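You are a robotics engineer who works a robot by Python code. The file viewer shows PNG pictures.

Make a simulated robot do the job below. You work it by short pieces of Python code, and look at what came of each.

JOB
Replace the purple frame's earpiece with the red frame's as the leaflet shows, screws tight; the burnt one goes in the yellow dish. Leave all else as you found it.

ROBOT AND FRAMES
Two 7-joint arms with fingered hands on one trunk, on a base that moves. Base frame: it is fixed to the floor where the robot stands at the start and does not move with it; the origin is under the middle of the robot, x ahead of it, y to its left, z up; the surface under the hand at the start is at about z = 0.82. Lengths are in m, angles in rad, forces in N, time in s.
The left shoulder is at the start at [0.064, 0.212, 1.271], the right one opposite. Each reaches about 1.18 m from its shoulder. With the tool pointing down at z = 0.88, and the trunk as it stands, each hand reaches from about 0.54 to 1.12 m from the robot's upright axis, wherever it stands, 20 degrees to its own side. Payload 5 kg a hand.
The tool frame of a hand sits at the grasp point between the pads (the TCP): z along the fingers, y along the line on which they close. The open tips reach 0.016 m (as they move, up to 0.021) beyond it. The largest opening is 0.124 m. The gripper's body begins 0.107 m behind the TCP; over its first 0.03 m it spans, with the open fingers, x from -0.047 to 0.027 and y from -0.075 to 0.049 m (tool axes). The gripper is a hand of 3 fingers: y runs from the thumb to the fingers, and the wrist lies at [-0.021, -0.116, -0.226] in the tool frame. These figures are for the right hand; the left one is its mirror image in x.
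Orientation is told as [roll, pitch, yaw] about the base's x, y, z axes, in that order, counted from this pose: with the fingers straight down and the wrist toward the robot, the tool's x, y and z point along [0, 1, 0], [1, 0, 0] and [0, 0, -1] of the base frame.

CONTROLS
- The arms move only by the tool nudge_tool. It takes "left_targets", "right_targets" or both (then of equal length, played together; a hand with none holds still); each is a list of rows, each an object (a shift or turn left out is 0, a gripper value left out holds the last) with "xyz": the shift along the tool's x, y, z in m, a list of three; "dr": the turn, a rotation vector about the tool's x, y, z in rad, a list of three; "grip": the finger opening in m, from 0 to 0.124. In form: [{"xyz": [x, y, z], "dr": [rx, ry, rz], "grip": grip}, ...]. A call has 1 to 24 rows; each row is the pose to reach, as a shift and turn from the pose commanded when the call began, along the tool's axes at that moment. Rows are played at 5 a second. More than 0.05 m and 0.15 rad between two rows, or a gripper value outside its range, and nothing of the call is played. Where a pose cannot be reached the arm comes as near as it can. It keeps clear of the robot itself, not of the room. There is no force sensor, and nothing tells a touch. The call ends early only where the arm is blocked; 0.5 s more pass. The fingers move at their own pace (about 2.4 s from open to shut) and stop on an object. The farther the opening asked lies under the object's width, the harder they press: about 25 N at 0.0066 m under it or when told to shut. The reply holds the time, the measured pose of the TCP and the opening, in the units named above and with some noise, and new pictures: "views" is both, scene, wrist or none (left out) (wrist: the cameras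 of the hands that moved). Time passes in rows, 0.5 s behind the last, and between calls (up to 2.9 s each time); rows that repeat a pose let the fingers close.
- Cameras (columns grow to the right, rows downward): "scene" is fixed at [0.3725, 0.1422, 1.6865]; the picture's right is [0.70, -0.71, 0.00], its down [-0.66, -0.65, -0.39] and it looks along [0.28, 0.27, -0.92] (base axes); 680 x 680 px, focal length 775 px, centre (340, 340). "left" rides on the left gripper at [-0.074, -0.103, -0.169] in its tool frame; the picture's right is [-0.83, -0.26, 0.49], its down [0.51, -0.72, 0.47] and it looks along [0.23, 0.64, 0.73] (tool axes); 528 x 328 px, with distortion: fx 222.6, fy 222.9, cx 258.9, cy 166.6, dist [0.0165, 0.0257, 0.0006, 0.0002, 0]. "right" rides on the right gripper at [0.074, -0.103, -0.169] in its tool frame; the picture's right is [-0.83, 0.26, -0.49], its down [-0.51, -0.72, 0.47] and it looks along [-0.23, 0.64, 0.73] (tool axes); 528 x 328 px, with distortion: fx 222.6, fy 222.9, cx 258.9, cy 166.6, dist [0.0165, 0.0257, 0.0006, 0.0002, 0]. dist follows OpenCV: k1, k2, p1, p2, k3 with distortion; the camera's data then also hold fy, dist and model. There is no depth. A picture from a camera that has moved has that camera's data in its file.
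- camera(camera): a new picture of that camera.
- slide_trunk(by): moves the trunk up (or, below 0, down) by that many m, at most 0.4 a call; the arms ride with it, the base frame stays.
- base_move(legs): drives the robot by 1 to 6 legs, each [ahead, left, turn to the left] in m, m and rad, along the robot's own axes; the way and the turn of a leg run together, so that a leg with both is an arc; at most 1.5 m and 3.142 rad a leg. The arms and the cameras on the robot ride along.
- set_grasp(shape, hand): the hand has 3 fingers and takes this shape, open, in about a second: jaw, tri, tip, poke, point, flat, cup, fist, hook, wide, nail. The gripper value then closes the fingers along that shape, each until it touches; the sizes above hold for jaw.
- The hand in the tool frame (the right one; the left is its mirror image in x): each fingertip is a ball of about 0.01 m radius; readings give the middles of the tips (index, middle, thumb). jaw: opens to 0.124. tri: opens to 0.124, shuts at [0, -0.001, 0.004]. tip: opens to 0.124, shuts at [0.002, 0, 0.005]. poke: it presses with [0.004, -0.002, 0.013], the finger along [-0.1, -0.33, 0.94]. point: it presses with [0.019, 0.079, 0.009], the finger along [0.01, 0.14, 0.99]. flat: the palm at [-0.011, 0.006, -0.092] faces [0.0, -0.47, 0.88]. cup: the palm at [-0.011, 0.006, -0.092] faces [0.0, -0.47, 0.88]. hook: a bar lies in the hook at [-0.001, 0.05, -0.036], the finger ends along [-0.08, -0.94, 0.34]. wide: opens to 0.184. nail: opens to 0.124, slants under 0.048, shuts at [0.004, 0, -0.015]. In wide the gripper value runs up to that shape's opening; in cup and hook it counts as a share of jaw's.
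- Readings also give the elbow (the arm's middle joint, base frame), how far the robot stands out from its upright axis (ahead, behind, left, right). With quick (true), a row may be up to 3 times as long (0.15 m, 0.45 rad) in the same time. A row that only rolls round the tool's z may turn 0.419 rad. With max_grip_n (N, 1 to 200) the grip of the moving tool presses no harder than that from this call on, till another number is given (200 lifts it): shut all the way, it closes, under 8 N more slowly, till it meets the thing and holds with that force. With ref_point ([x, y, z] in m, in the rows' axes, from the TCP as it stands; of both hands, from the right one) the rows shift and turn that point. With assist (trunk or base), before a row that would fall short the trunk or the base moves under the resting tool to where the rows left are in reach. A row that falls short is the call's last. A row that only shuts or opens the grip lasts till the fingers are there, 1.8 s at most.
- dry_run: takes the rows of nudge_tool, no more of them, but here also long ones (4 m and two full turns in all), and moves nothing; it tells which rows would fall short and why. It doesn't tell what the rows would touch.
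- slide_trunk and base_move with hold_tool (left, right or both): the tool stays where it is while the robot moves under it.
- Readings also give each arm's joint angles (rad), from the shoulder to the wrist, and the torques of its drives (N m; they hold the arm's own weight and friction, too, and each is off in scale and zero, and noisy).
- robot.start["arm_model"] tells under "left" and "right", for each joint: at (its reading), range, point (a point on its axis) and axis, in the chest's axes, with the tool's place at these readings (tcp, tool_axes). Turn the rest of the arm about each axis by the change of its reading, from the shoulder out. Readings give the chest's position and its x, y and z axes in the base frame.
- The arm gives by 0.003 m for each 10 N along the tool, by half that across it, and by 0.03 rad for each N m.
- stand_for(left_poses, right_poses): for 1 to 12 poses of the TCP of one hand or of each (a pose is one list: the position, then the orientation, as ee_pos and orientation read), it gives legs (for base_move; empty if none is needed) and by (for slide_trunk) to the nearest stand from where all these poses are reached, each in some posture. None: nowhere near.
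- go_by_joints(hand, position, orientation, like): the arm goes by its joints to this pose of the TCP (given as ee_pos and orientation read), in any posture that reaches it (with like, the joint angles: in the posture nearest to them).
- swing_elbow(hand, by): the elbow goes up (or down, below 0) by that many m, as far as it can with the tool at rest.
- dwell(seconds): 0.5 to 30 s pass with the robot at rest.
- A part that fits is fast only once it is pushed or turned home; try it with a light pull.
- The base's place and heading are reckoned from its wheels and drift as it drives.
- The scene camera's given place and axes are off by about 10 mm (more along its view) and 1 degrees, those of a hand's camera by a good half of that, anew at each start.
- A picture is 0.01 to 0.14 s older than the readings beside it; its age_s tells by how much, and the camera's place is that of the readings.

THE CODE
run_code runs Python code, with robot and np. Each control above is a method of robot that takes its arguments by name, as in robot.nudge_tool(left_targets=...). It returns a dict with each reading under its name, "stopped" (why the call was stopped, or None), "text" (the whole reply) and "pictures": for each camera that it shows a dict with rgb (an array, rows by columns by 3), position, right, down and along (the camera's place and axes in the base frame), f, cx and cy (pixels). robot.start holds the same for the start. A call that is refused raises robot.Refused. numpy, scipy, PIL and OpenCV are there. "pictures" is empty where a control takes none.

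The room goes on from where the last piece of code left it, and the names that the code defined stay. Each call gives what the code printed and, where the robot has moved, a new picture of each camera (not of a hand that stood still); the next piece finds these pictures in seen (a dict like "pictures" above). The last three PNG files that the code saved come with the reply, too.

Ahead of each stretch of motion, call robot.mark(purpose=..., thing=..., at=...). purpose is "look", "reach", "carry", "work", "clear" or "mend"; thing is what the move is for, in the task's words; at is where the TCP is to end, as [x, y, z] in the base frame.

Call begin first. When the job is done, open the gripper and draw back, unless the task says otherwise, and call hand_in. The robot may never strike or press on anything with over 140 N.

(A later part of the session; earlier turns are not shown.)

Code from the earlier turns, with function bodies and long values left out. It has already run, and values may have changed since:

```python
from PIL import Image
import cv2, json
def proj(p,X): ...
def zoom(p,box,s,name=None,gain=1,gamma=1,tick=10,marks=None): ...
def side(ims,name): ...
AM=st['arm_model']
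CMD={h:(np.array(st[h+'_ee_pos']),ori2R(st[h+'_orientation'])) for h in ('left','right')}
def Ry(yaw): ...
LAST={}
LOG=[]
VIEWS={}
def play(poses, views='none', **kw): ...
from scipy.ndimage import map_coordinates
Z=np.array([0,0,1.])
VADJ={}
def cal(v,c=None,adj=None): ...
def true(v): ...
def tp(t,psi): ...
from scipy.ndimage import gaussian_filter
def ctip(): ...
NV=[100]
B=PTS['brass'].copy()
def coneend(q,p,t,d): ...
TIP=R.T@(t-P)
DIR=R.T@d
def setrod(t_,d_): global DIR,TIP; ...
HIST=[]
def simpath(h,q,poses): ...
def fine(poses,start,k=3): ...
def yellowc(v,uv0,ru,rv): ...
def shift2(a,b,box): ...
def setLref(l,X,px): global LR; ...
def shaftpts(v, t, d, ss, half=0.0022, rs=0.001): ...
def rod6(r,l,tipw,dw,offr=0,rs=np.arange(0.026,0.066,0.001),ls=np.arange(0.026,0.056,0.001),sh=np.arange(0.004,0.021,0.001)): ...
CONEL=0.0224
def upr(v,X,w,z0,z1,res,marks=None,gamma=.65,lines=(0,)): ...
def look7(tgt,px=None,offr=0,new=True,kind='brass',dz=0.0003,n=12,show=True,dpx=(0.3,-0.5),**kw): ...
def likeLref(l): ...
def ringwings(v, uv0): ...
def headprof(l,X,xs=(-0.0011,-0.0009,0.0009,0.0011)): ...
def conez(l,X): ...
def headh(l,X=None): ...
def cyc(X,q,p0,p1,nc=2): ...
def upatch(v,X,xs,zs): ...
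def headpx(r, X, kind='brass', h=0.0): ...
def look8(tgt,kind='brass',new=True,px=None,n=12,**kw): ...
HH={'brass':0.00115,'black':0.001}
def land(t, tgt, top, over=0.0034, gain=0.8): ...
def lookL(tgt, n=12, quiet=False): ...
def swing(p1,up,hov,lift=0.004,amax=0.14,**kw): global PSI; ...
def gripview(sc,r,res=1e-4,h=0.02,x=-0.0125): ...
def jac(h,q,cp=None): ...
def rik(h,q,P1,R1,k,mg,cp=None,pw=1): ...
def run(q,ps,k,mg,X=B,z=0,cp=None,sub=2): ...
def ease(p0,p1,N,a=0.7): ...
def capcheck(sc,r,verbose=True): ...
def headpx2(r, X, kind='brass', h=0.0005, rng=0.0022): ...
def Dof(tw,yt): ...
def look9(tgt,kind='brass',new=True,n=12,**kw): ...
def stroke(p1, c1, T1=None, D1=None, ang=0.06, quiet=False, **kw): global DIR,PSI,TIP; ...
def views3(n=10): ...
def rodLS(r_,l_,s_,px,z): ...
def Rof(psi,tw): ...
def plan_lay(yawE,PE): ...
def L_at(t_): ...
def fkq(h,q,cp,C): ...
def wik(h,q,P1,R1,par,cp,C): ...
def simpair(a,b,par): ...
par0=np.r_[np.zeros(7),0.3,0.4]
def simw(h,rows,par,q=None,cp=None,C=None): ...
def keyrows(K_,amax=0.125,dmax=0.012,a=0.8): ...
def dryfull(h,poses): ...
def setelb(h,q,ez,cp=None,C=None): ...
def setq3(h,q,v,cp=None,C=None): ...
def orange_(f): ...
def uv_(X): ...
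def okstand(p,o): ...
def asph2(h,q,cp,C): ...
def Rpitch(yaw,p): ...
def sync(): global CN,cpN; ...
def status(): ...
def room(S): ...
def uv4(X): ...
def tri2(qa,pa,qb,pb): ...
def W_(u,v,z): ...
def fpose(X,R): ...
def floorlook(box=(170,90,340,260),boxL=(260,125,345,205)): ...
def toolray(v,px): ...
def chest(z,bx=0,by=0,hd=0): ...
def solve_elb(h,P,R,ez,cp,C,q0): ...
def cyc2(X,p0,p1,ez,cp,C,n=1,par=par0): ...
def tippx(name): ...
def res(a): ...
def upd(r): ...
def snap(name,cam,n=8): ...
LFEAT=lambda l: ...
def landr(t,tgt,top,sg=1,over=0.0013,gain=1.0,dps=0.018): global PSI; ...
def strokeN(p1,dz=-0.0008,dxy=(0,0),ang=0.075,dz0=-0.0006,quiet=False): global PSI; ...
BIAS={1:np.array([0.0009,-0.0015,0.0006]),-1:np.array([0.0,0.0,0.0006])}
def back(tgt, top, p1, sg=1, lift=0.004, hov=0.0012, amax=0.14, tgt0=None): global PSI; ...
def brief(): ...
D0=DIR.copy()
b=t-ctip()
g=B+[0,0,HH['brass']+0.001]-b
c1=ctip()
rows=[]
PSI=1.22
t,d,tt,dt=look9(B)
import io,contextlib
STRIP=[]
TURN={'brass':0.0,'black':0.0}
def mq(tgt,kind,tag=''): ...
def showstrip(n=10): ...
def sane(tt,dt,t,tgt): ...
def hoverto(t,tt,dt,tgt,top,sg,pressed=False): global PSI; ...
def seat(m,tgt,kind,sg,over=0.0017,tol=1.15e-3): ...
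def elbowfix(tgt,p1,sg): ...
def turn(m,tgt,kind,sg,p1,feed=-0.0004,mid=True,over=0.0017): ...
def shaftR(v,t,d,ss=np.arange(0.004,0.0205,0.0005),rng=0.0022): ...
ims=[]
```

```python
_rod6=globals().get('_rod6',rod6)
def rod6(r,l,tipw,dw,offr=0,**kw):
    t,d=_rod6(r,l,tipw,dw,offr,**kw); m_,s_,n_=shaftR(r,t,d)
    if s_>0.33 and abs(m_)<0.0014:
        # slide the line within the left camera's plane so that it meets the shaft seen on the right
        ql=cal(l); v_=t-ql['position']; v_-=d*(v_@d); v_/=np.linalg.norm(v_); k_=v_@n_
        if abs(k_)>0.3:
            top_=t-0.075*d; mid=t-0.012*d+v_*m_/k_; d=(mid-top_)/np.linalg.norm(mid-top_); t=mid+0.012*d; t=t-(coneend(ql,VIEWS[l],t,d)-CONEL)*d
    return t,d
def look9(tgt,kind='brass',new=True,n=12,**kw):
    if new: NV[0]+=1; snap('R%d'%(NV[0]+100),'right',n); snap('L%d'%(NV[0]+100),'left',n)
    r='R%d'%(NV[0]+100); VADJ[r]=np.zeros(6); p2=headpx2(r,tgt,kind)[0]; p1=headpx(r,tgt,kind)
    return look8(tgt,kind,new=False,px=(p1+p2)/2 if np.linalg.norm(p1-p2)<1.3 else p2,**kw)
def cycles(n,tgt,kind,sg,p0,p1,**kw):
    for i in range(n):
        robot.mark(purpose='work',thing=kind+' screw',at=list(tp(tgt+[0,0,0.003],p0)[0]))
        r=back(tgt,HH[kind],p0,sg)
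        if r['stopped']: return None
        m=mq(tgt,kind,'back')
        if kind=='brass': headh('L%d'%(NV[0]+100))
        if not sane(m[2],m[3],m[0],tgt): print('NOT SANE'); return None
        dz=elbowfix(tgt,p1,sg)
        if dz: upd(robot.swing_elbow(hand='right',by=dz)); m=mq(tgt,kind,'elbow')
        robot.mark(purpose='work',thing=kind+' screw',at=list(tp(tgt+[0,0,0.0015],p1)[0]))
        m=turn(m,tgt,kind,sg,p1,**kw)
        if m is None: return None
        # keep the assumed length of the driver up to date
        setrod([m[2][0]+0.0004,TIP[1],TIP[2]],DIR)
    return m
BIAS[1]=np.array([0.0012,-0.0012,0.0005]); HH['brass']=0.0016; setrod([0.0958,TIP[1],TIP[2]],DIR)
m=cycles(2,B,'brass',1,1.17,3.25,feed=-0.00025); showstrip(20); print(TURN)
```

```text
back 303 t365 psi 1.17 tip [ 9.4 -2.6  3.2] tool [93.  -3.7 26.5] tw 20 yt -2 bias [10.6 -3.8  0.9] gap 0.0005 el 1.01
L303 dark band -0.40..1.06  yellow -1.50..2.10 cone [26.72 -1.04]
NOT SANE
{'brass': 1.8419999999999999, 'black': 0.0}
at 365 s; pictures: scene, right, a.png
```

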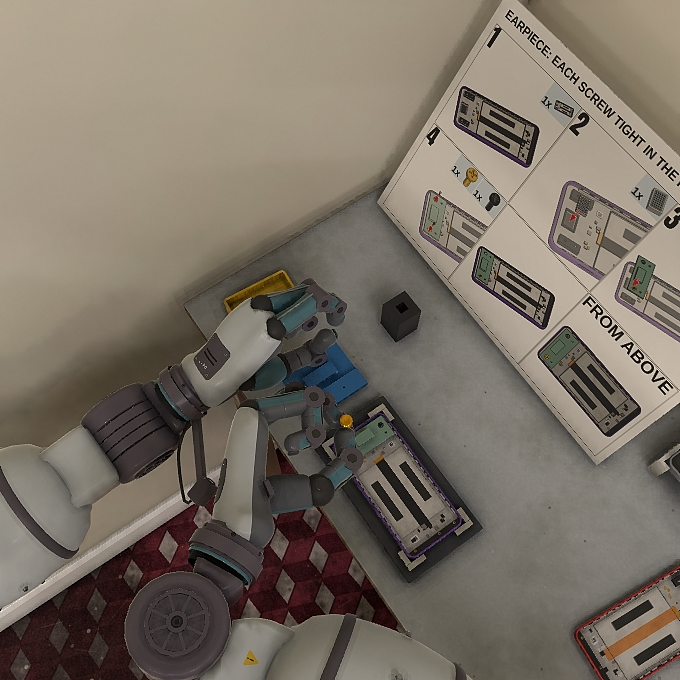

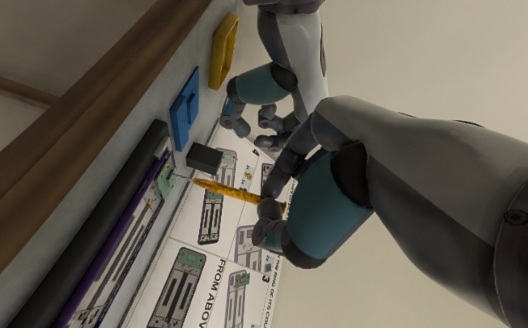

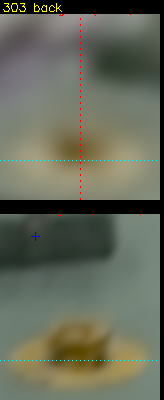

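```python
snap('S303','scene',12)
side([zoom(VIEWS['L303'],(325,20,425,130),6,gamma=.55,tick=10),zoom(VIEWS['R303'],(235,165,310,230),8,gamma=.55,tick=10),zoom(VIEWS['S303'],(315,395,375,465),9,gamma=.6,tick=10)],'a.png')
for h in HIST[-16:]:
    tt_,dt_=h[3],h[4]; print(h[1],'at x=4.5:',np.round((tt_-dt_*(tt_[0]-0.0045)/dt_[0])[1:]*1e3,1),'length %.1f'%((tt_[0]-0.0045)/dt_[0]*1e3),'tw %.1f'%np.degrees(np.arcsin(dt_[2])))
print(LAST['right_fingertips'])
```

```text
R288 at x=4.5: [-0.4 -9.9] length 98.0 tw 7.8
R289 at x=4.5: [-0.2 -8.8] length 98.1 tw 7.1
R290 at x=4.5: [-0.2 -8.8] length 97.3 tw 7.3
R291 at x=4.5: [-1.3 -7.2] length 95.9 tw 9.8
R292 at x=4.5: [-1.1 -7.9] length 96.3 tw 10.8
R293 at x=4.5: [-1.1 -8.3] length 95.7 tw 11.1
R294 at x=4.5: [ 0.6 -7.5] length 95.3 tw 10.6
R295 at x=4.5: [ 1.6 -6.5] length 95.1 tw 8.7
R296 at x=4.5: [-0.5 -7.7] length 96.5 tw 14.6
R297 at x=4.5: [-0.6 -7.3] length 96.2 tw 14.2
R298 at x=4.5: [-0.2 -7.5] length 96.1 tw 15.3
R299 at x=4.5: [-0.2 -6.2] length 95.9 tw 15.2
R300 at x=4.5: [-0.3 -6.7] length 95.8 tw 15.3
R301 at x=4.5: [-1.  -5.7] length 94.9 tw 15.4
R302 at x=4.5: [ 3.1 -2.4] length 93.3 tw 12.3
R303 at x=4.5: [-1.  -6.1] length 94.3 tw 20.2
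[[0.0062, 0.0096, -0.0148], [-0.0129, -0.0033, -0.0717], [0.0031, -0.013, -0.0155]]
at 365 s; pictures: a.png
```

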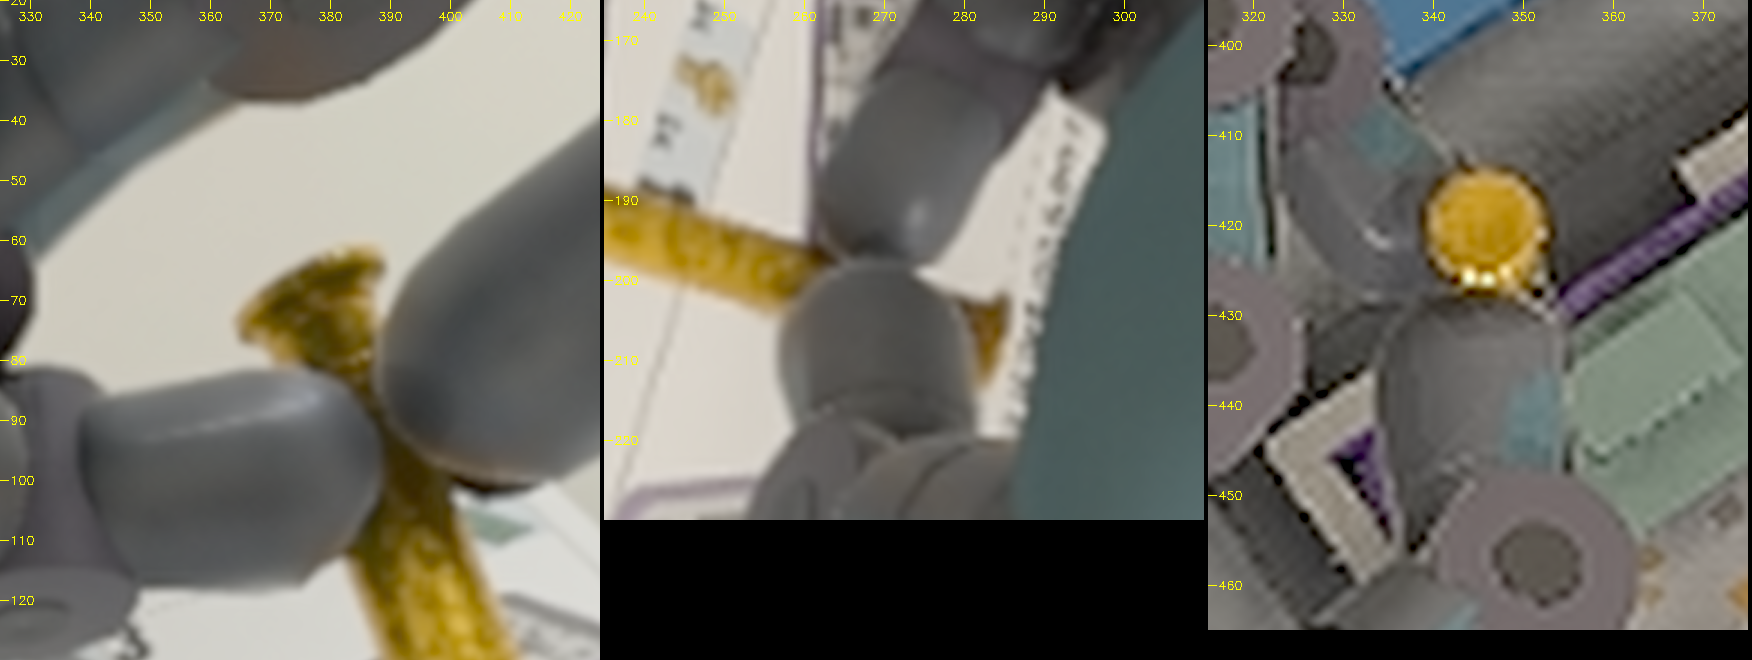

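```python
ims=[zoom(VIEWS[v],(325,40,425,140),4.6,gamma=.5,tick=20) for v in ('L291','L294','L295','L301','L302','L234')]
Image.fromarray(np.vstack([np.hstack(ims[:3]),np.hstack(ims[3:])])).save('a.png')
side([zoom(VIEWS['L303'],(205,160,285,270),6,gamma=.55,tick=10),zoom(VIEWS['R294'],(160,195,260,290),7,gamma=.55,tick=10)],'b.png')
```

```text
at 365 s; pictures: a.png, b.png
```

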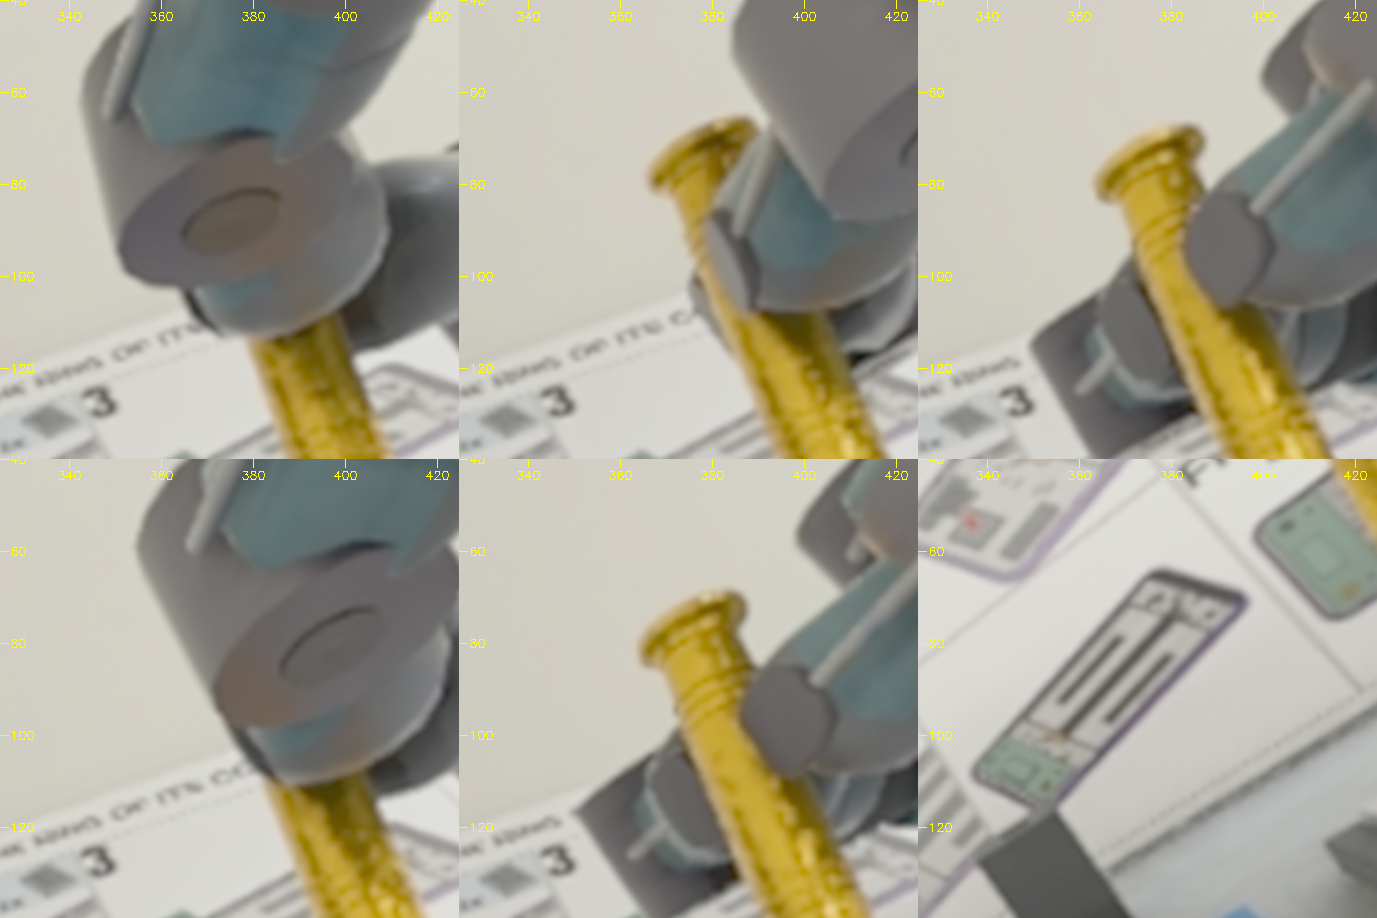

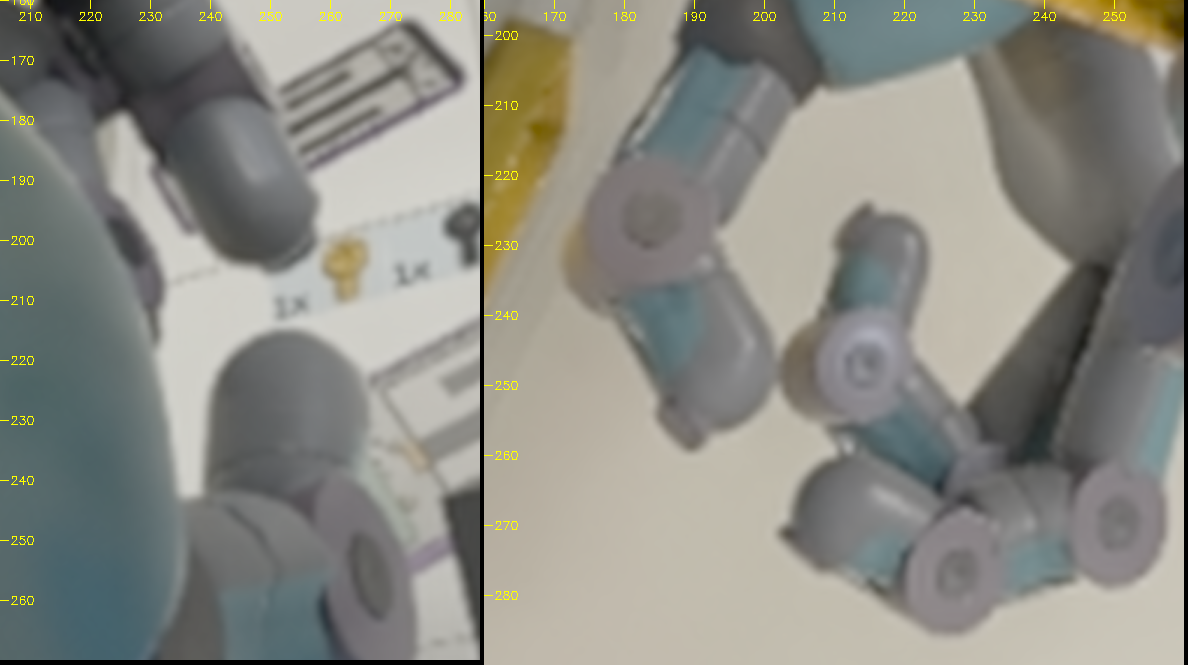

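```python
for v in VIEWS:
    if v[0]=='R' and 'log' in VIEWS[v] and VIEWS[v]['log']['t']<125: print(v,VIEWS[v]['log']['t'],end='; ')
print()
for x in LOG:
    if 'right_shape' in x and 4<x['t']<14: print(x['t'],x['right_finger_gap'],x['right_fingertips'],x['right_ee_pos'],x['right_joint torques'])
for x in LOG:
    if x.get('left_shape') in('hook','cup','fist'): print('left',x['t'],x['left_shape'],x['left_finger_gap'],x['left_fingertips'])
ims=[zoom(VIEWS[v],(200,160,310,250),4.5,gamma=.6,tick=20) for v in ('R2','R3','R4','R5','R15','R16','R17','R18') if v in VIEWS]
Image.fromarray(np.vstack([np.hstack(ims[:4]),np.hstack(ims[4:8])])).save('a.png')
```

```text
R0 0.0; R1 2.6; R2 4.7; R3 6.0; R4 8.1; R5 9.2; R6 14.8; R7 22.8; R8 30.8; R9 36.2; R10 40.3; R11 52.1; R12 57.5; R13 64.0; R14 68.1; R15 75.7; R16 75.7; R17 80.2; R18 85.0; R101 86.1; R102 86.8; R103 87.9; R104 88.5; R105 92.0; R106 92.9; R107 96.3; R108 97.4; R109 97.9; R110 98.9; R111 99.9; R112 102.8; R113 107.8; R114 108.7; R115 111.0; R116 113.3; R117 115.2; R118 118.4; R119 120.0; R120 121.7; R121 122.9; R122 124.2; 
4.7 0.0389 [[0.0128, 0.0302, 0.0057], [-0.0137, 0.0295, 0.005], [0.0003, -0.0311, 0.0037]] [0.7021, 0.3611, 0.9725] [44.17, -5.86, 17.02, 6.89, 0.4, 1.43, 0.42]
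6.0 0.0317 [[0.0121, 0.0257, 0.0056], [-0.0109, 0.0247, 0.0036], [-0.0003, -0.0262, 0.0027]] [0.6924, 0.3562, 0.9034] [44.01, -6.48, 17.76, 7.9, 0.28, 1.52, 0.39]
8.1 0.0 [[0.0106, 0.0015, 0.0029], [-0.0132, 0.0034, 0.0034], [0.0012, -0.0082, 0.0022]] [0.6925, 0.3552, 0.9037] [45.2, -8.86, 18.34, 5.78, 0.1, 2.54, 0.57]
9.2 0.0568 [[0.0116, 0.0392, 0.0048], [-0.0125, 0.0396, 0.0047], [-0.0004, -0.0414, 0.0044]] [0.6928, 0.3556, 0.9047] [43.89, -6.31, 18.2, 6.42, 0.22, 1.54, 0.16]
10.1 0.0569 [[0.0116, 0.0392, 0.0048], [-0.0125, 0.0396, 0.0047], [-0.0004, -0.0414, 0.0044]] [0.6928, 0.3556, 0.9046] [43.49, -6.18, 16.78, 6.95, 0.44, 1.49, 0.17]
13.8 0.0569 [[0.0116, 0.0392, 0.0048], [-0.0125, 0.0396, 0.0047], [-0.0004, -0.0414, 0.0044]] [0.7035, 0.3528, 0.9192] [43.63, -5.89, 18.1, 5.03, 0.32, 1.46, 0.21]
left 173.6 hook 0.0402 [[-0.012, 0.0429, -0.0172], [0.0155, 0.0484, -0.0102], [-0.0636, 0.06, -0.0527]]
left 175.5 hook 0.003 [[-0.011, 0.0044, -0.0617], [0.0145, 0.0042, -0.0592], [-0.055, 0.0631, -0.0517]]
at 365 s; pictures: a.png
```

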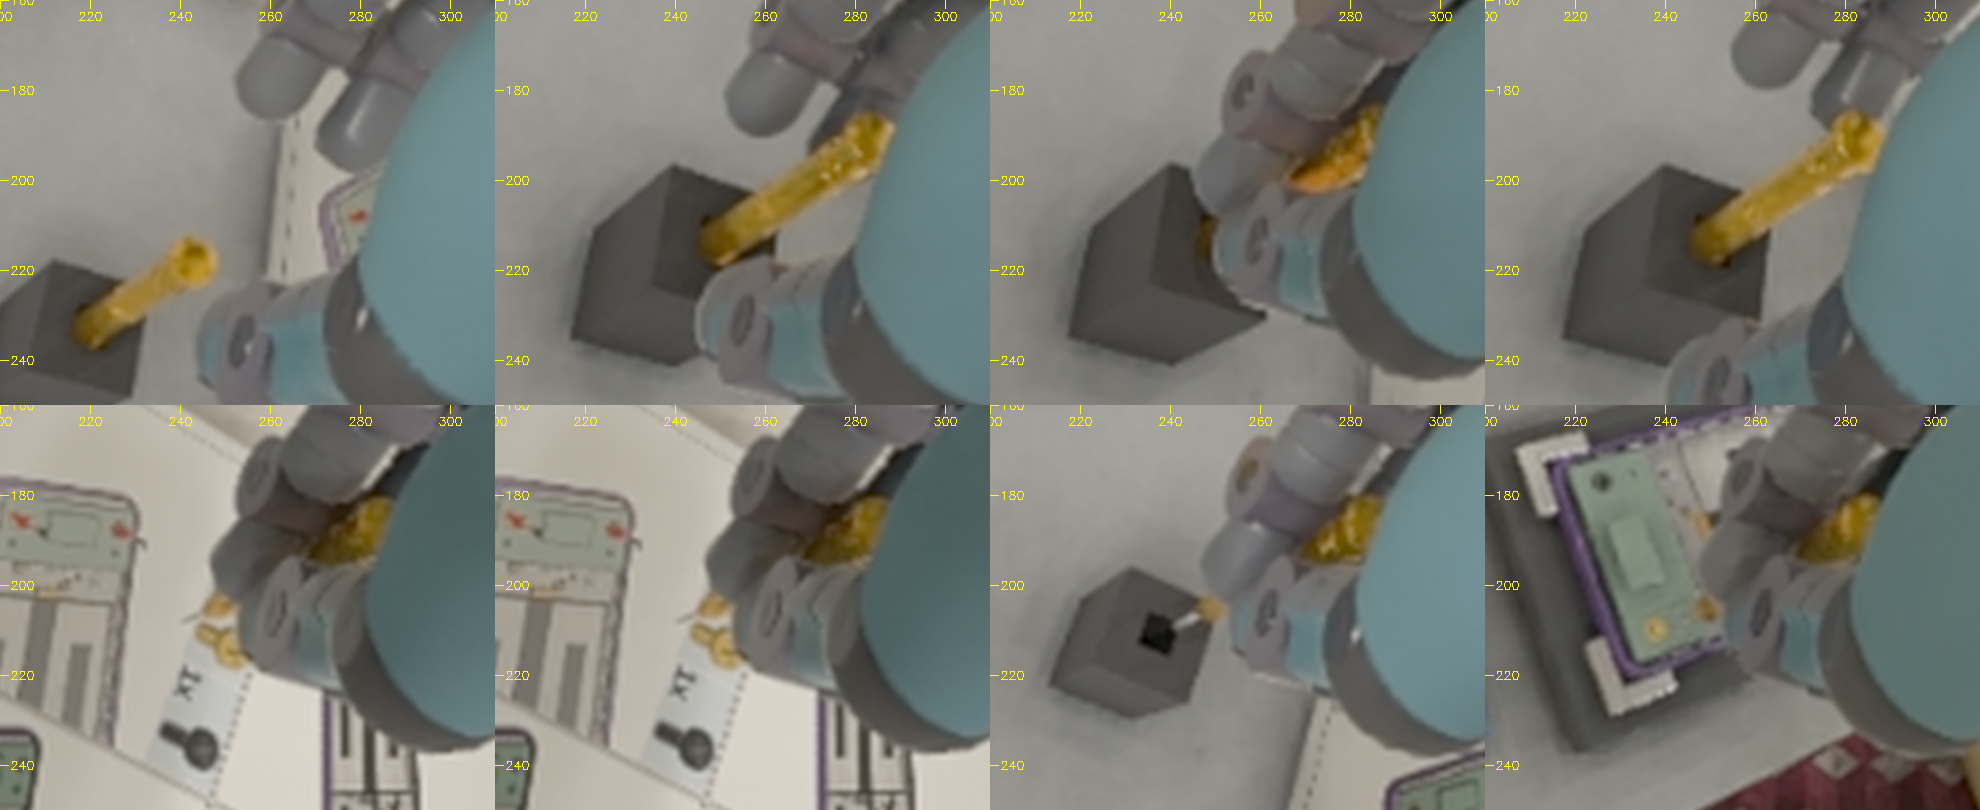

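```python
import inspect, time
from PIL import Image
ps={c:robot.camera(camera=c)['pictures'][c] for c in('scene','left','right')}
Image.fromarray(ps['scene']['rgb']).resize((1020,1020),Image.LANCZOS).save('s.png')
Image.fromarray(ps['left']['rgb']).resize((1056,656),Image.LANCZOS).save('l.png')
Image.fromarray(ps['right']['rgb']).resize((1056,656),Image.LANCZOS).save('r.png')
status()
print({k:v for k,v in LAST.items() if k!='text'})
```

```text
t 364.7 base [-0.0519, 0.0262, 0.003] out [0.687, 0.26, 0.562, 0.289] chest [-0.0041, 0.0294, 1.2735] pitch 0.44 travel [-0.457, 0.106] None
  left [0.62, 0.385, 0.9014] [-0.538, -1.135, 0.248] q [0.166, 0.585, 0.063, 1.937, 0.358, 0.194, 0.456] el [-0.0607, 0.5074, 0.8735] [0.05  0.587 0.032 0.072 0.788]
  right [0.54, 0.2892, 0.942] [-1.319, -0.057, 1.211] q [1.471, 0.061, -1.728, 1.95, -0.401, -1.621, 0.173] el [0.4251, -0.1728, 1.0126] [0.188 0.158 0.102 0.16  0.887]
{'stopped': None, 't': 364.7, 'left_ee_pos': [0.62, 0.385, 0.9014], 'left_orientation': [-0.538, -1.135, 0.248], 'left_finger_gap': 0.0131, 'left_shape': 'nail', 'left_fingertips': [[-0.0046, 0.0156, -0.0145], [0.0131, -0.0035, -0.057], [-0.0027, -0.0175, -0.0168]], 'left_joint angles': [0.166, 0.585, 0.063, 1.937, 0.358, 0.194, 0.456], 'left_joint torques': [10.72, 18.95, 10.09, 15.23, 0.09, 1.7, -0.05], 'left_elbow': [-0.0607, 0.5074, 0.8735], 'right_ee_pos': [0.54, 0.2892, 0.942], 'right_orientation': [-1.319, -0.057, 1.211], 'right_finger_gap': 0.0005, 'right_shape': 'nail', 'right_fingertips': [[0.0062, 0.0096, -0.0148], [-0.0129, -0.0033, -0.0717], [0.0031, -0.013, -0.0155]], 'right_joint angles': [1.471, 0.061, -1.728, 1.95, -0.401, -1.621, 0.173], 'right_joint torques': [31.38, -7.89, 15.66, 7.86, -1.51, 0.43, 0.28], 'right_elbow': [0.4251, -0.1728, 1.0126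], 'trunk travel left (down, up)': [-0.457, 0.106], 'robot x, y, heading': [-0.0519, 0.0262, 0.003], 'stands out': [0.687, 0.26, 0.562, 0.289], 'chest position': [-0.0041, 0.0294, 1.2735], 'chest axes': [[0.9064, 0.0048, -0.4224], [-0.0052, 1.0, 0.0002], [0.4224, 0.0021, 0.9064]], 'arm_model': {'left': {'at': [-0.39392, 0.68033, 0.97669, 2.50874, 1.08682, -1.33779, 0.13003], 'range': [[-1.15192, 2.96706], [-0.40143, 2.56563], [-2.56563, 2.56563], [0.03491, 2.51327], [-2.86234, 2.86234], [-2.00713, 2.00713], [-3.00197, 3.00197]], 'point': [[0.02, 0.1279, 0.0], [0.02, 0.2117, 0.0], [-0.0228, 0.302, -0.103], [-0.097, 0.5358, -0.3338], [0.0113, 0.55, -0.2373], [0.2109, 0.5121, -0.0162], [0.2592, 0.5121, -0.0425]], 'axis': [[0.0, -1.0, 0.0], [0.9234, 0.0, -0.3839], [0.2984, -0.629, 0.7178], [0.63, -0.4351, -0.6432], [-0.6647, 0.1262, -0.7364], [-0.0623, -0.9916, -0.1136], [-0.8779, 0.0003, 0.4789]], 'slides': [False, False, False, False, False, False, False], 'tcp': [0.4095, 0.4907, -0.1738], 'tool_axes': [[0.0002, 1.0, -0.0002], [0.9108, -0.0001, 0.4129], [0.4129, -0.0002, -0.9108]]}, 'right': {'at': [1.19206, 0.20647, -0.76725, 2.07904, 0.25726, -2.0101, 0.87266], 'range': [[-1.15192, 2.96706], [-0.40143, 2.56563], [-2.56563, 2.56563], [0.03491, 2.51327], [-2.86234, 2.86234], [-2.00713, 2.00713], [-3.00197, 3.00197]], 'point': [[0.02, -0.128, 0.0], [0.02, -0.2117, 0.0], [0.1505, -0.2412, -0.0519], [0.4694, -0.2854, -0.151], [0.4915, -0.182, -0.0506], [0.4631, 0.0262, 0.1639], [0.5114, 0.0262, 0.1376]], 'axis': [[0.0, -1.0, 0.0], [-0.3697, 0.0, -0.9291], [0.9094, -0.2051, -0.3619], [0.1195, -0.7045, 0.6995], [-0.0945, 0.6933, 0.7144], [0.367, -0.6428, 0.6724], [0.8778, 0.0, -0.4791]], 'slides': [False, False, False, False, False, False, False], 'tcp': [0.6617, 0.0475, 0.0063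], 'tool_axes': [[0.0001, 1.0, 0.0], [0.9109, 0.0, 0.4127], [0.4127, 0.0, -0.9109]]}}, "right joints allow a turn about the tool's z of": [1.222, -2.269], "left joints allow a turn about the tool's z of": [4.014, -1.047], 'stopped in row 6 (right hand)': 'the arm was blocked; the commanded pose is now the measured one', 'stopped in row 11 (right hand)': 'the arm was blocked; the commanded pose is now the measured one'}
at 365 s; pictures: s.png, l.png, r.png
```

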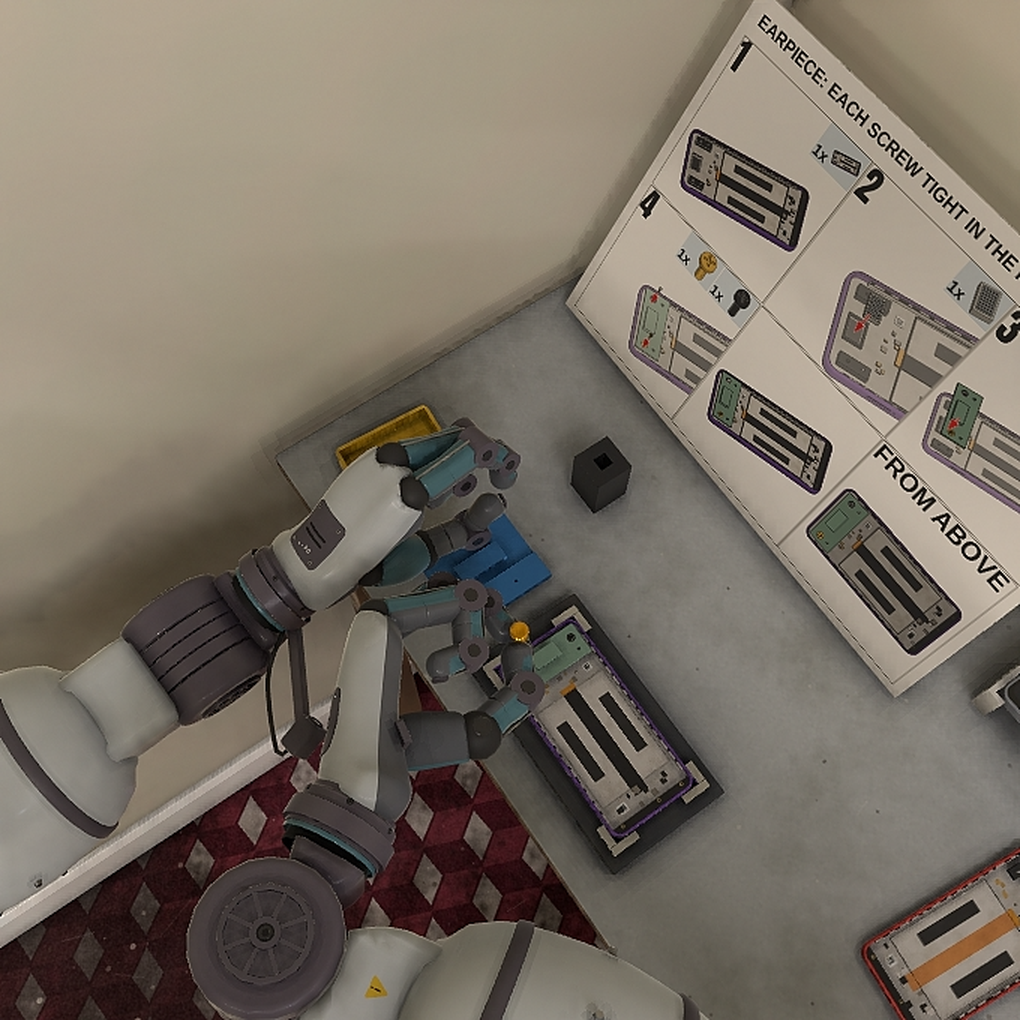

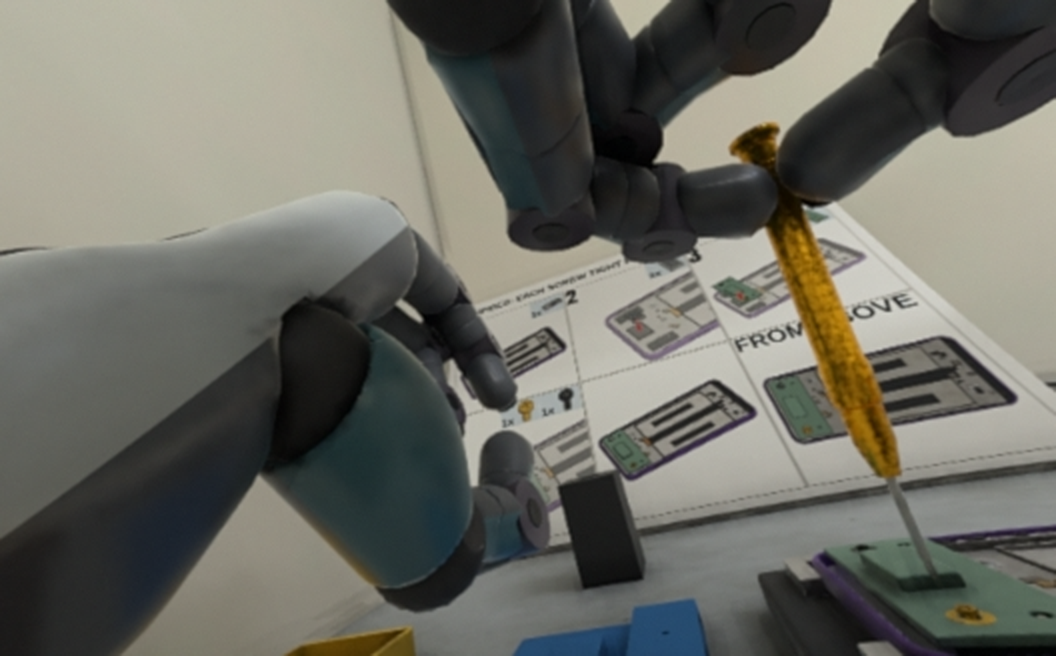

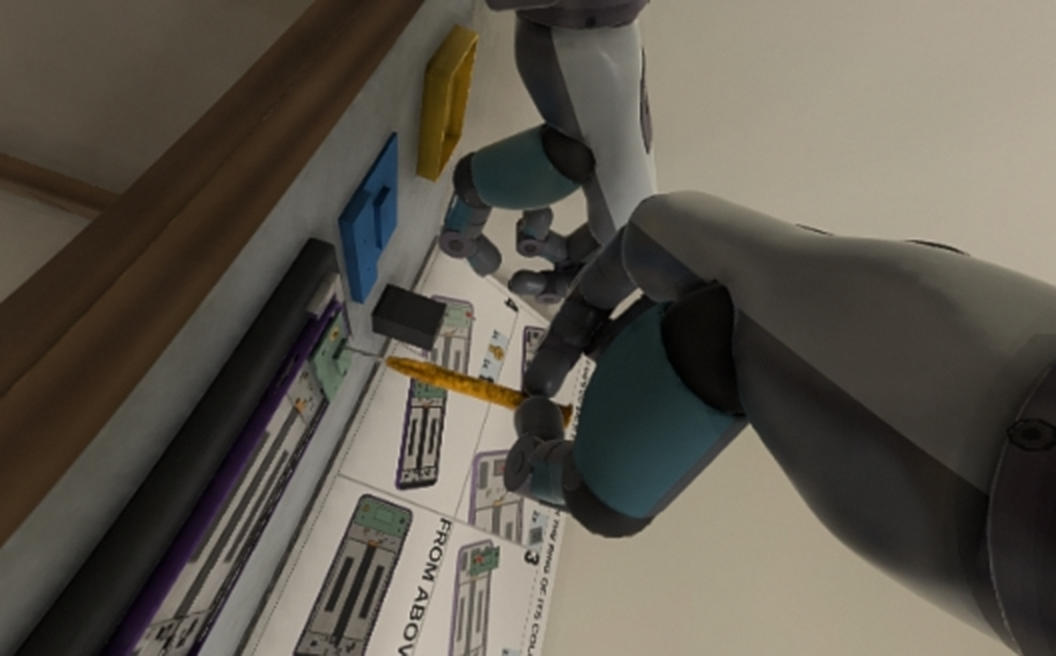

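```python
print(len(LOG))
last=None
for d in LOG:
    if 'right_fingertips' not in d: continue
    if d['t']>175: break
    s=(np.round(np.array(d['right_fingertips'])*1e3,1).tolist())
    print('%.1f %s %.1f'%(d['t'],d['right_shape'],d['right_finger_gap']*1e3),s)
```

```text
166
0.0 jaw 123.9 [[9.2, 71.5, 4.1], [-15.8, 72.6, 5.2], [-0.1, -72.8, 2.3]]
0.9 tri 124.0 [[12.7, 72.3, 3.5], [-11.7, 72.5, 4.3], [-0.1, -72.8, 2.3]]
2.6 tri 59.2 [[12.2, 38.4, 5.1], [-13.4, 38.7, 3.8], [0.9, -38.2, 3.1]]
4.7 tri 38.9 [[12.8, 30.2, 5.7], [-13.7, 29.5, 5.0], [0.3, -31.1, 3.7]]
6.0 tri 31.7 [[12.1, 25.7, 5.6], [-10.9, 24.7, 3.6], [-0.3, -26.2, 2.7]]
8.1 tri 0.0 [[10.6, 1.5, 2.9], [-13.2, 3.4, 3.4], [1.2, -8.2, 2.2]]
9.2 tri 56.8 [[11.6, 39.2, 4.8], [-12.5, 39.6, 4.7], [-0.4, -41.4, 4.4]]
10.1 tri 56.9 [[11.6, 39.2, 4.8], [-12.5, 39.6, 4.7], [-0.4, -41.4, 4.4]]
13.8 tri 56.9 [[11.6, 39.2, 4.8], [-12.5, 39.6, 4.7], [-0.4, -41.4, 4.4]]
14.8 tip 113.5 [[0.8, 67.1, 3.8], [-13.0, -3.7, -55.2], [0.4, -71.4, 3.1]]
22.8 tip 22.8 [[2.3, 21.9, 5.2], [-13.1, -5.0, -57.5], [-0.5, -23.0, 2.9]]
30.8 tip 4.0 [[7.9, 8.3, 4.8], [-13.2, -5.0, -66.4], [-2.7, -11.9, 1.2]]
36.2 tip 1.9 [[5.3, -1.1, 1.9], [-12.7, -4.1, -59.5], [-2.0, -13.8, 2.5]]
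40.3 tip 40.7 [[0.7, 30.3, 4.9], [-12.7, -4.3, -56.7], [-0.3, -31.2, 3.5]]
51.2 tip 40.7 [[0.7, 30.3, 4.9], [-12.7, -4.3, -56.7], [-0.3, -31.2, 3.5]]
52.1 tri 111.6 [[11.7, 68.5, 4.6], [-13.5, 65.4, 4.6], [0.2, -71.0, 2.5]]
57.5 tri 29.9 [[12.0, 24.5, 5.5], [-11.8, 24.6, 4.8], [0.3, -25.7, 4.1]]
64.0 tri 1.9 [[12.6, 11.6, 4.4], [-12.1, 9.7, 4.6], [0.9, -11.9, 3.9]]
68.1 tri 2.6 [[11.9, 12.2, 5.4], [-12.0, 9.3, 5.1], [-0.2, -11.7, 3.7]]
75.7 tri 0.3 [[12.2, 6.7, 4.4], [-13.4, 2.2, 3.9], [1.5, -1.4, 0.8]]
80.2 tri 0.3 [[12.9, 5.7, 3.2], [-12.8, 1.6, 3.0], [1.5, -1.4, 0.8]]
85.0 tri 0.3 [[12.9, 5.7, 3.2], [-12.8, 1.6, 3.0], [1.5, -1.4, 0.8]]
86.1 tri 0.3 [[12.9, 5.7, 3.2], [-12.8, 1.6, 3.0], [1.5, -1.4, 0.8]]
86.8 tri 0.3 [[12.9, 5.7, 3.2], [-12.8, 1.6, 3.0], [1.5, -1.4, 0.8]]
87.9 tri 0.3 [[12.9, 5.7, 3.2], [-12.8, 1.6, 3.0], [1.5, -1.4, 0.8]]
88.5 tri 0.3 [[12.9, 5.7, 3.2], [-12.8, 1.6, 3.0], [1.5, -1.4, 0.8]]
92.0 tri 0.3 [[12.9, 5.7, 3.2], [-12.6, 0.7, 0.6], [1.5, -1.4, 0.8]]
92.9 tri 0.3 [[12.9, 5.7, 3.2], [-12.6, 0.7, 0.6], [1.5, -1.4, 0.8]]
96.3 tri 0.3 [[12.9, 5.7, 3.2], [-12.6, 0.7, 0.6], [1.5, -1.4, 0.8]]
97.4 tri 0.3 [[12.9, 5.7, 3.2], [-12.6, 0.7, 0.6], [1.5, -1.4, 0.8]]
97.9 tri 0.3 [[12.9, 5.7, 3.2], [-12.6, 0.7, 0.6], [1.5, -1.4, 0.8]]
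98.9 tri 0.3 [[12.9, 5.7, 3.2], [-12.6, 0.7, 0.6], [1.5, -1.4, 0.8]]
99.9 tri 0.3 [[12.9, 5.7, 3.2], [-12.6, 0.7, 0.6], [1.5, -1.4, 0.8]]
102.8 tri 0.3 [[12.9, 5.7, 3.2], [-12.6, 0.7, 0.6], [1.5, -1.4, 0.8]]
107.8 tri 0.3 [[12.9, 5.7, 3.2], [-12.6, 0.7, 0.6], [0.9, -1.0, 1.1]]
108.7 tri 0.3 [[12.9, 5.7, 3.2], [-12.6, 0.7, 0.6], [0.9, -1.0, 1.1]]
111.0 tri 0.3 [[12.9, 5.7, 3.2], [-12.6, 0.7, 0.6], [0.9, -1.0, 1.1]]
113.3 tri 0.3 [[12.9, 5.7, 3.2], [-12.6, 0.7, 0.6], [0.9, -1.2, 0.1]]
115.2 tri 52.5 [[12.0, 34.8, 5.4], [-13.3, 35.0, 5.1], [0.0, -35.7, 3.6]]
118.4 tri 50.3 [[12.0, 34.8, 5.4], [-13.3, 35.0, 5.1], [0.0, -35.7, 3.6]]
120.0 tri 22.9 [[11.9, 19.0, 4.3], [-11.7, 19.6, 4.2], [-0.1, -19.0, 3.3]]
121.7 tri 3.9 [[11.5, 9.9, 5.0], [-13.1, 9.1, 3.6], [0.4, -14.3, 3.0]]
122.9 tri 3.9 [[11.5, 9.9, 5.0], [-13.1, 9.1, 3.6], [0.4, -14.3, 3.0]]
124.2 tri 3.9 [[11.5, 9.9, 5.0], [-13.1, 9.1, 3.6], [0.4, -14.3, 3.0]]
130.2 tri 1.7 [[11.5, 9.9, 5.0], [-12.2, 9.4, 5.1], [0.3, -12.6, 3.5]]
133.8 tri 2.0 [[13.9, 9.1, 5.1], [-13.0, 9.2, 5.2], [0.3, -12.6, 3.5]]
135.7 tri 2.0 [[13.9, 9.1, 5.1], [-13.0, 9.2, 5.2], [0.3, -12.6, 3.5]]
136.4 tri 1.5 [[13.9, 9.1, 5.1], [-12.5, 9.1, 4.4], [0.3, -12.6, 3.5]]
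136.9 tri 1.5 [[13.9, 9.1, 5.1], [-12.5, 9.1, 4.4], [0.3, -12.6, 3.5]]
137.6 tri 1.7 [[12.1, 8.9, 4.4], [-12.5, 9.1, 4.4], [-1.3, -12.7, 2.3]]
140.3 tri 1.6 [[13.2, 9.1, 5.6], [-12.5, 9.1, 4.4], [0.5, -12.8, 2.6]]
143.0 tri 1.5 [[13.2, 9.1, 5.6], [-12.5, 9.1, 4.4], [0.5, -12.8, 2.6]]
147.9 tri 0.0 [[11.6, 6.0, 3.5], [-13.2, 1.4, 1.6], [0.7, -5.3, 0.7]]
148.8 nail 113.3 [[3.0, 66.2, 5.0], [-13.1, -4.7, -56.5], [0.1, -64.7, 3.8]]
151.9 nail 25.6 [[4.4, 22.8, -14.3], [-12.1, -3.9, -55.9], [2.8, -22.8, -17.2]]
153.4 nail 25.6 [[4.4, 22.8, -14.3], [-12.1, -3.9, -55.9], [2.8, -22.8, -17.2]]
155.9 nail 21.5 [[4.6, 20.4, -13.6], [-12.5, -4.6, -56.8], [2.6, -22.6, -16.3]]
156.7 nail 20.8 [[5.1, 19.9, -13.8], [-12.5, -4.6, -56.8], [3.5, -20.7, -16.4]]
158.0 nail 2.7 [[6.4, 9.2, -14.8], [-13.1, -5.7, -60.7], [2.9, -13.7, -18.6]]
159.3 nail 0.0 [[11.7, 6.0, -15.0], [-12.4, -2.2, -71.4], [1.8, -11.8, -16.9]]
160.4 nail 0.0 [[9.4, 8.1, -13.7], [-12.4, -2.2, -71.4], [3.3, -11.1, -16.9]]
161.0 nail 0.0 [[6.3, 8.3, -13.9], [-13.3, -3.1, -72.0], [4.1, -13.3, -16.4]]
165.7 nail 0.0 [[7.2, 8.4, -14.3], [-13.3, -3.1, -72.0], [4.1, -13.3, -16.4]]
166.9 nail 0.2 [[7.2, 8.4, -14.3], [-13.3, -3.1, -72.0], [4.5, -13.3, -16.0]]
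167.7 nail 0.2 [[5.5, 7.8, -15.6], [-13.3, -3.1, -72.0], [4.1, -13.4, -15.2]]
168.2 nail 0.2 [[5.5, 7.8, -15.6], [-13.3, -3.1, -72.0], [4.1, -13.4, -15.2]]
169.3 nail 0.2 [[5.5, 7.8, -15.6], [-13.3, -3.1, -72.0], [3.3, -14.2, -16.4]]
172.0 nail 0.7 [[5.5, 7.8, -15.6], [-13.3, -3.1, -72.0], [3.3, -14.2, -16.4]]
173.6 nail 0.8 [[5.9, 7.9, -14.8], [-13.3, -3.1, -72.0], [4.2, -13.6, -16.1]]
at 365 s; pictures: none, as the robot has not moved
```

```python
sync_keep=dict(CMD)
cpN=np.array(LAST['chest position']); CN=np.array(LAST['chest axes']).T
rng=np.random.default_rng(0)
def sols(h,P,R,n=25,cp=None,C=None):
    cp=cpN if cp is None else cp; C=CN if C is None else C; rg=np.array(AM[h]['range']); out=[]
    for i in range(n):
        q=rg[:,0]+(rg[:,1]-rg[:,0])*rng.uniform(0.1,0.9,7)
        for k in range(6):
            q,el,e=wik(h,q,P,R,par0,cp,C)
            if e<1e-3: break
        if e<1e-3: out.append(np.r_[q,el,room(asph2(h,q,cp,C))[:3]])
    return np.array(out)
t0=time.time()
for h in('left','right'):
    print(h)
    for yaw in np.arange(-3.0,3.2,0.5):
        S=sols(h,B+[0,0,0.107],Ry(yaw),30)
        if len(S)==0: print('%.1f none'%yaw); continue
        ok=S[S[:,10:].min(1)>0.01]
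        print('%.1f'%yaw,len(S),len(ok),'' if not len(ok) else ('elz %.2f..%.2f'%(ok[:,9].min(),ok[:,9].max())),'' if not len(ok) else np.round(ok[np.argmin(np.abs(ok[:,5]))][:7],2))
print(time.time()-t0)
```

```text
left
-3.0 9 0  
-2.5 13 1 elz 1.47..1.47 [ 2.54 -0.34  2.56  1.76  0.87  1.41 -0.21]
-2.0 19 2 elz 1.49..1.49 [ 2.58 -0.27  2.56  1.84  1.1   1.37  0.06]
-1.5 16 3 elz 0.89..0.90 [ 0.84  0.52 -0.01  1.98  1.34 -1.97 -0.86]
-1.0 20 5 elz 0.85..1.52 [ 2.66 -0.25  2.57  2.13  1.71  1.17  0.46]
-0.5 14 3 elz 0.85..1.50 [ 2.63 -0.4   2.53  2.27 -1.05 -1.13 -2.43]
0.0 16 3 elz 0.84..0.89 [ 0.68  0.61 -0.13  2.35  0.5  -1.78  0.5 ]
0.5 15 5 elz 0.81..0.85 [ 0.75 -0.4   0.26  2.36 -0.59 -1.81 -0.17]
1.0 19 8 elz 0.83..0.85 [ 0.75 -0.4   0.13  2.28 -0.94 -1.83  0.28]
1.5 16 6 elz 0.86..0.87 [ 0.81 -0.4   0.1   2.15 -1.24 -1.97  0.68]
2.0 5 0  
2.5 8 1 elz 1.46..1.46 [ 2.55  0.51 -2.55  1.86 -1.01  1.46  0.23]
3.0 16 0  
right
-3.0 12 12 elz 1.12..1.36 [ 2.26 -0.26 -2.2   1.12 -0.45  1.48  0.87]
-2.5 6 6 elz 1.21..1.37 [ 2.31 -0.39 -2.28  1.08 -0.53  1.63  0.45]
-2.0 5 5 elz 1.25..1.26 [ 2.01 -0.27 -1.79  1.16 -1.29  1.99  0.31]
-1.5 3 3 elz 1.27..1.27 [ 2.04 -0.26 -1.81  1.32 -1.52  1.98 -0.08]
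-1.0 4 4 elz 1.24..1.31 [ 2.12 -0.22 -1.87  1.52 -1.7   1.84 -0.43]
-0.5 4 4 elz 1.17..1.33 [ 2.18 -0.14 -1.91  1.7  -1.91  1.64 -0.77]
0.0 15 15 elz 0.88..1.43 [ 2.41 -0.13 -2.11  1.84  1.17 -1.17  2.13]
0.5 11 11 elz 0.87..1.28 [ 2.06  0.13 -1.82  1.9   0.88 -1.2   1.49]
1.0 11 11 elz 0.87..1.19 [ 1.84  0.24 -1.59  1.87 -2.17  1.05 -2.39]
1.5 10 10 elz 0.89..1.50 [ 2.57 -0.11 -2.44  1.74  0.21  0.16  1.86]
2.0 11 11 elz 0.92..1.49 [ 2.54 -0.17 -2.49  1.56 -2.83 -0.58 -1.77]
2.5 12 12 elz 0.98..1.46 [ 2.43 -0.19 -2.4   1.37  0.01  0.96  1.23]
3.0 11 11 elz 1.06..1.30 [ 2.1  -0.11 -1.92  1.19 -0.7   1.44  1.25]
21.636230945587158
at 365 s; pictures: none, as the robot has not moved
```

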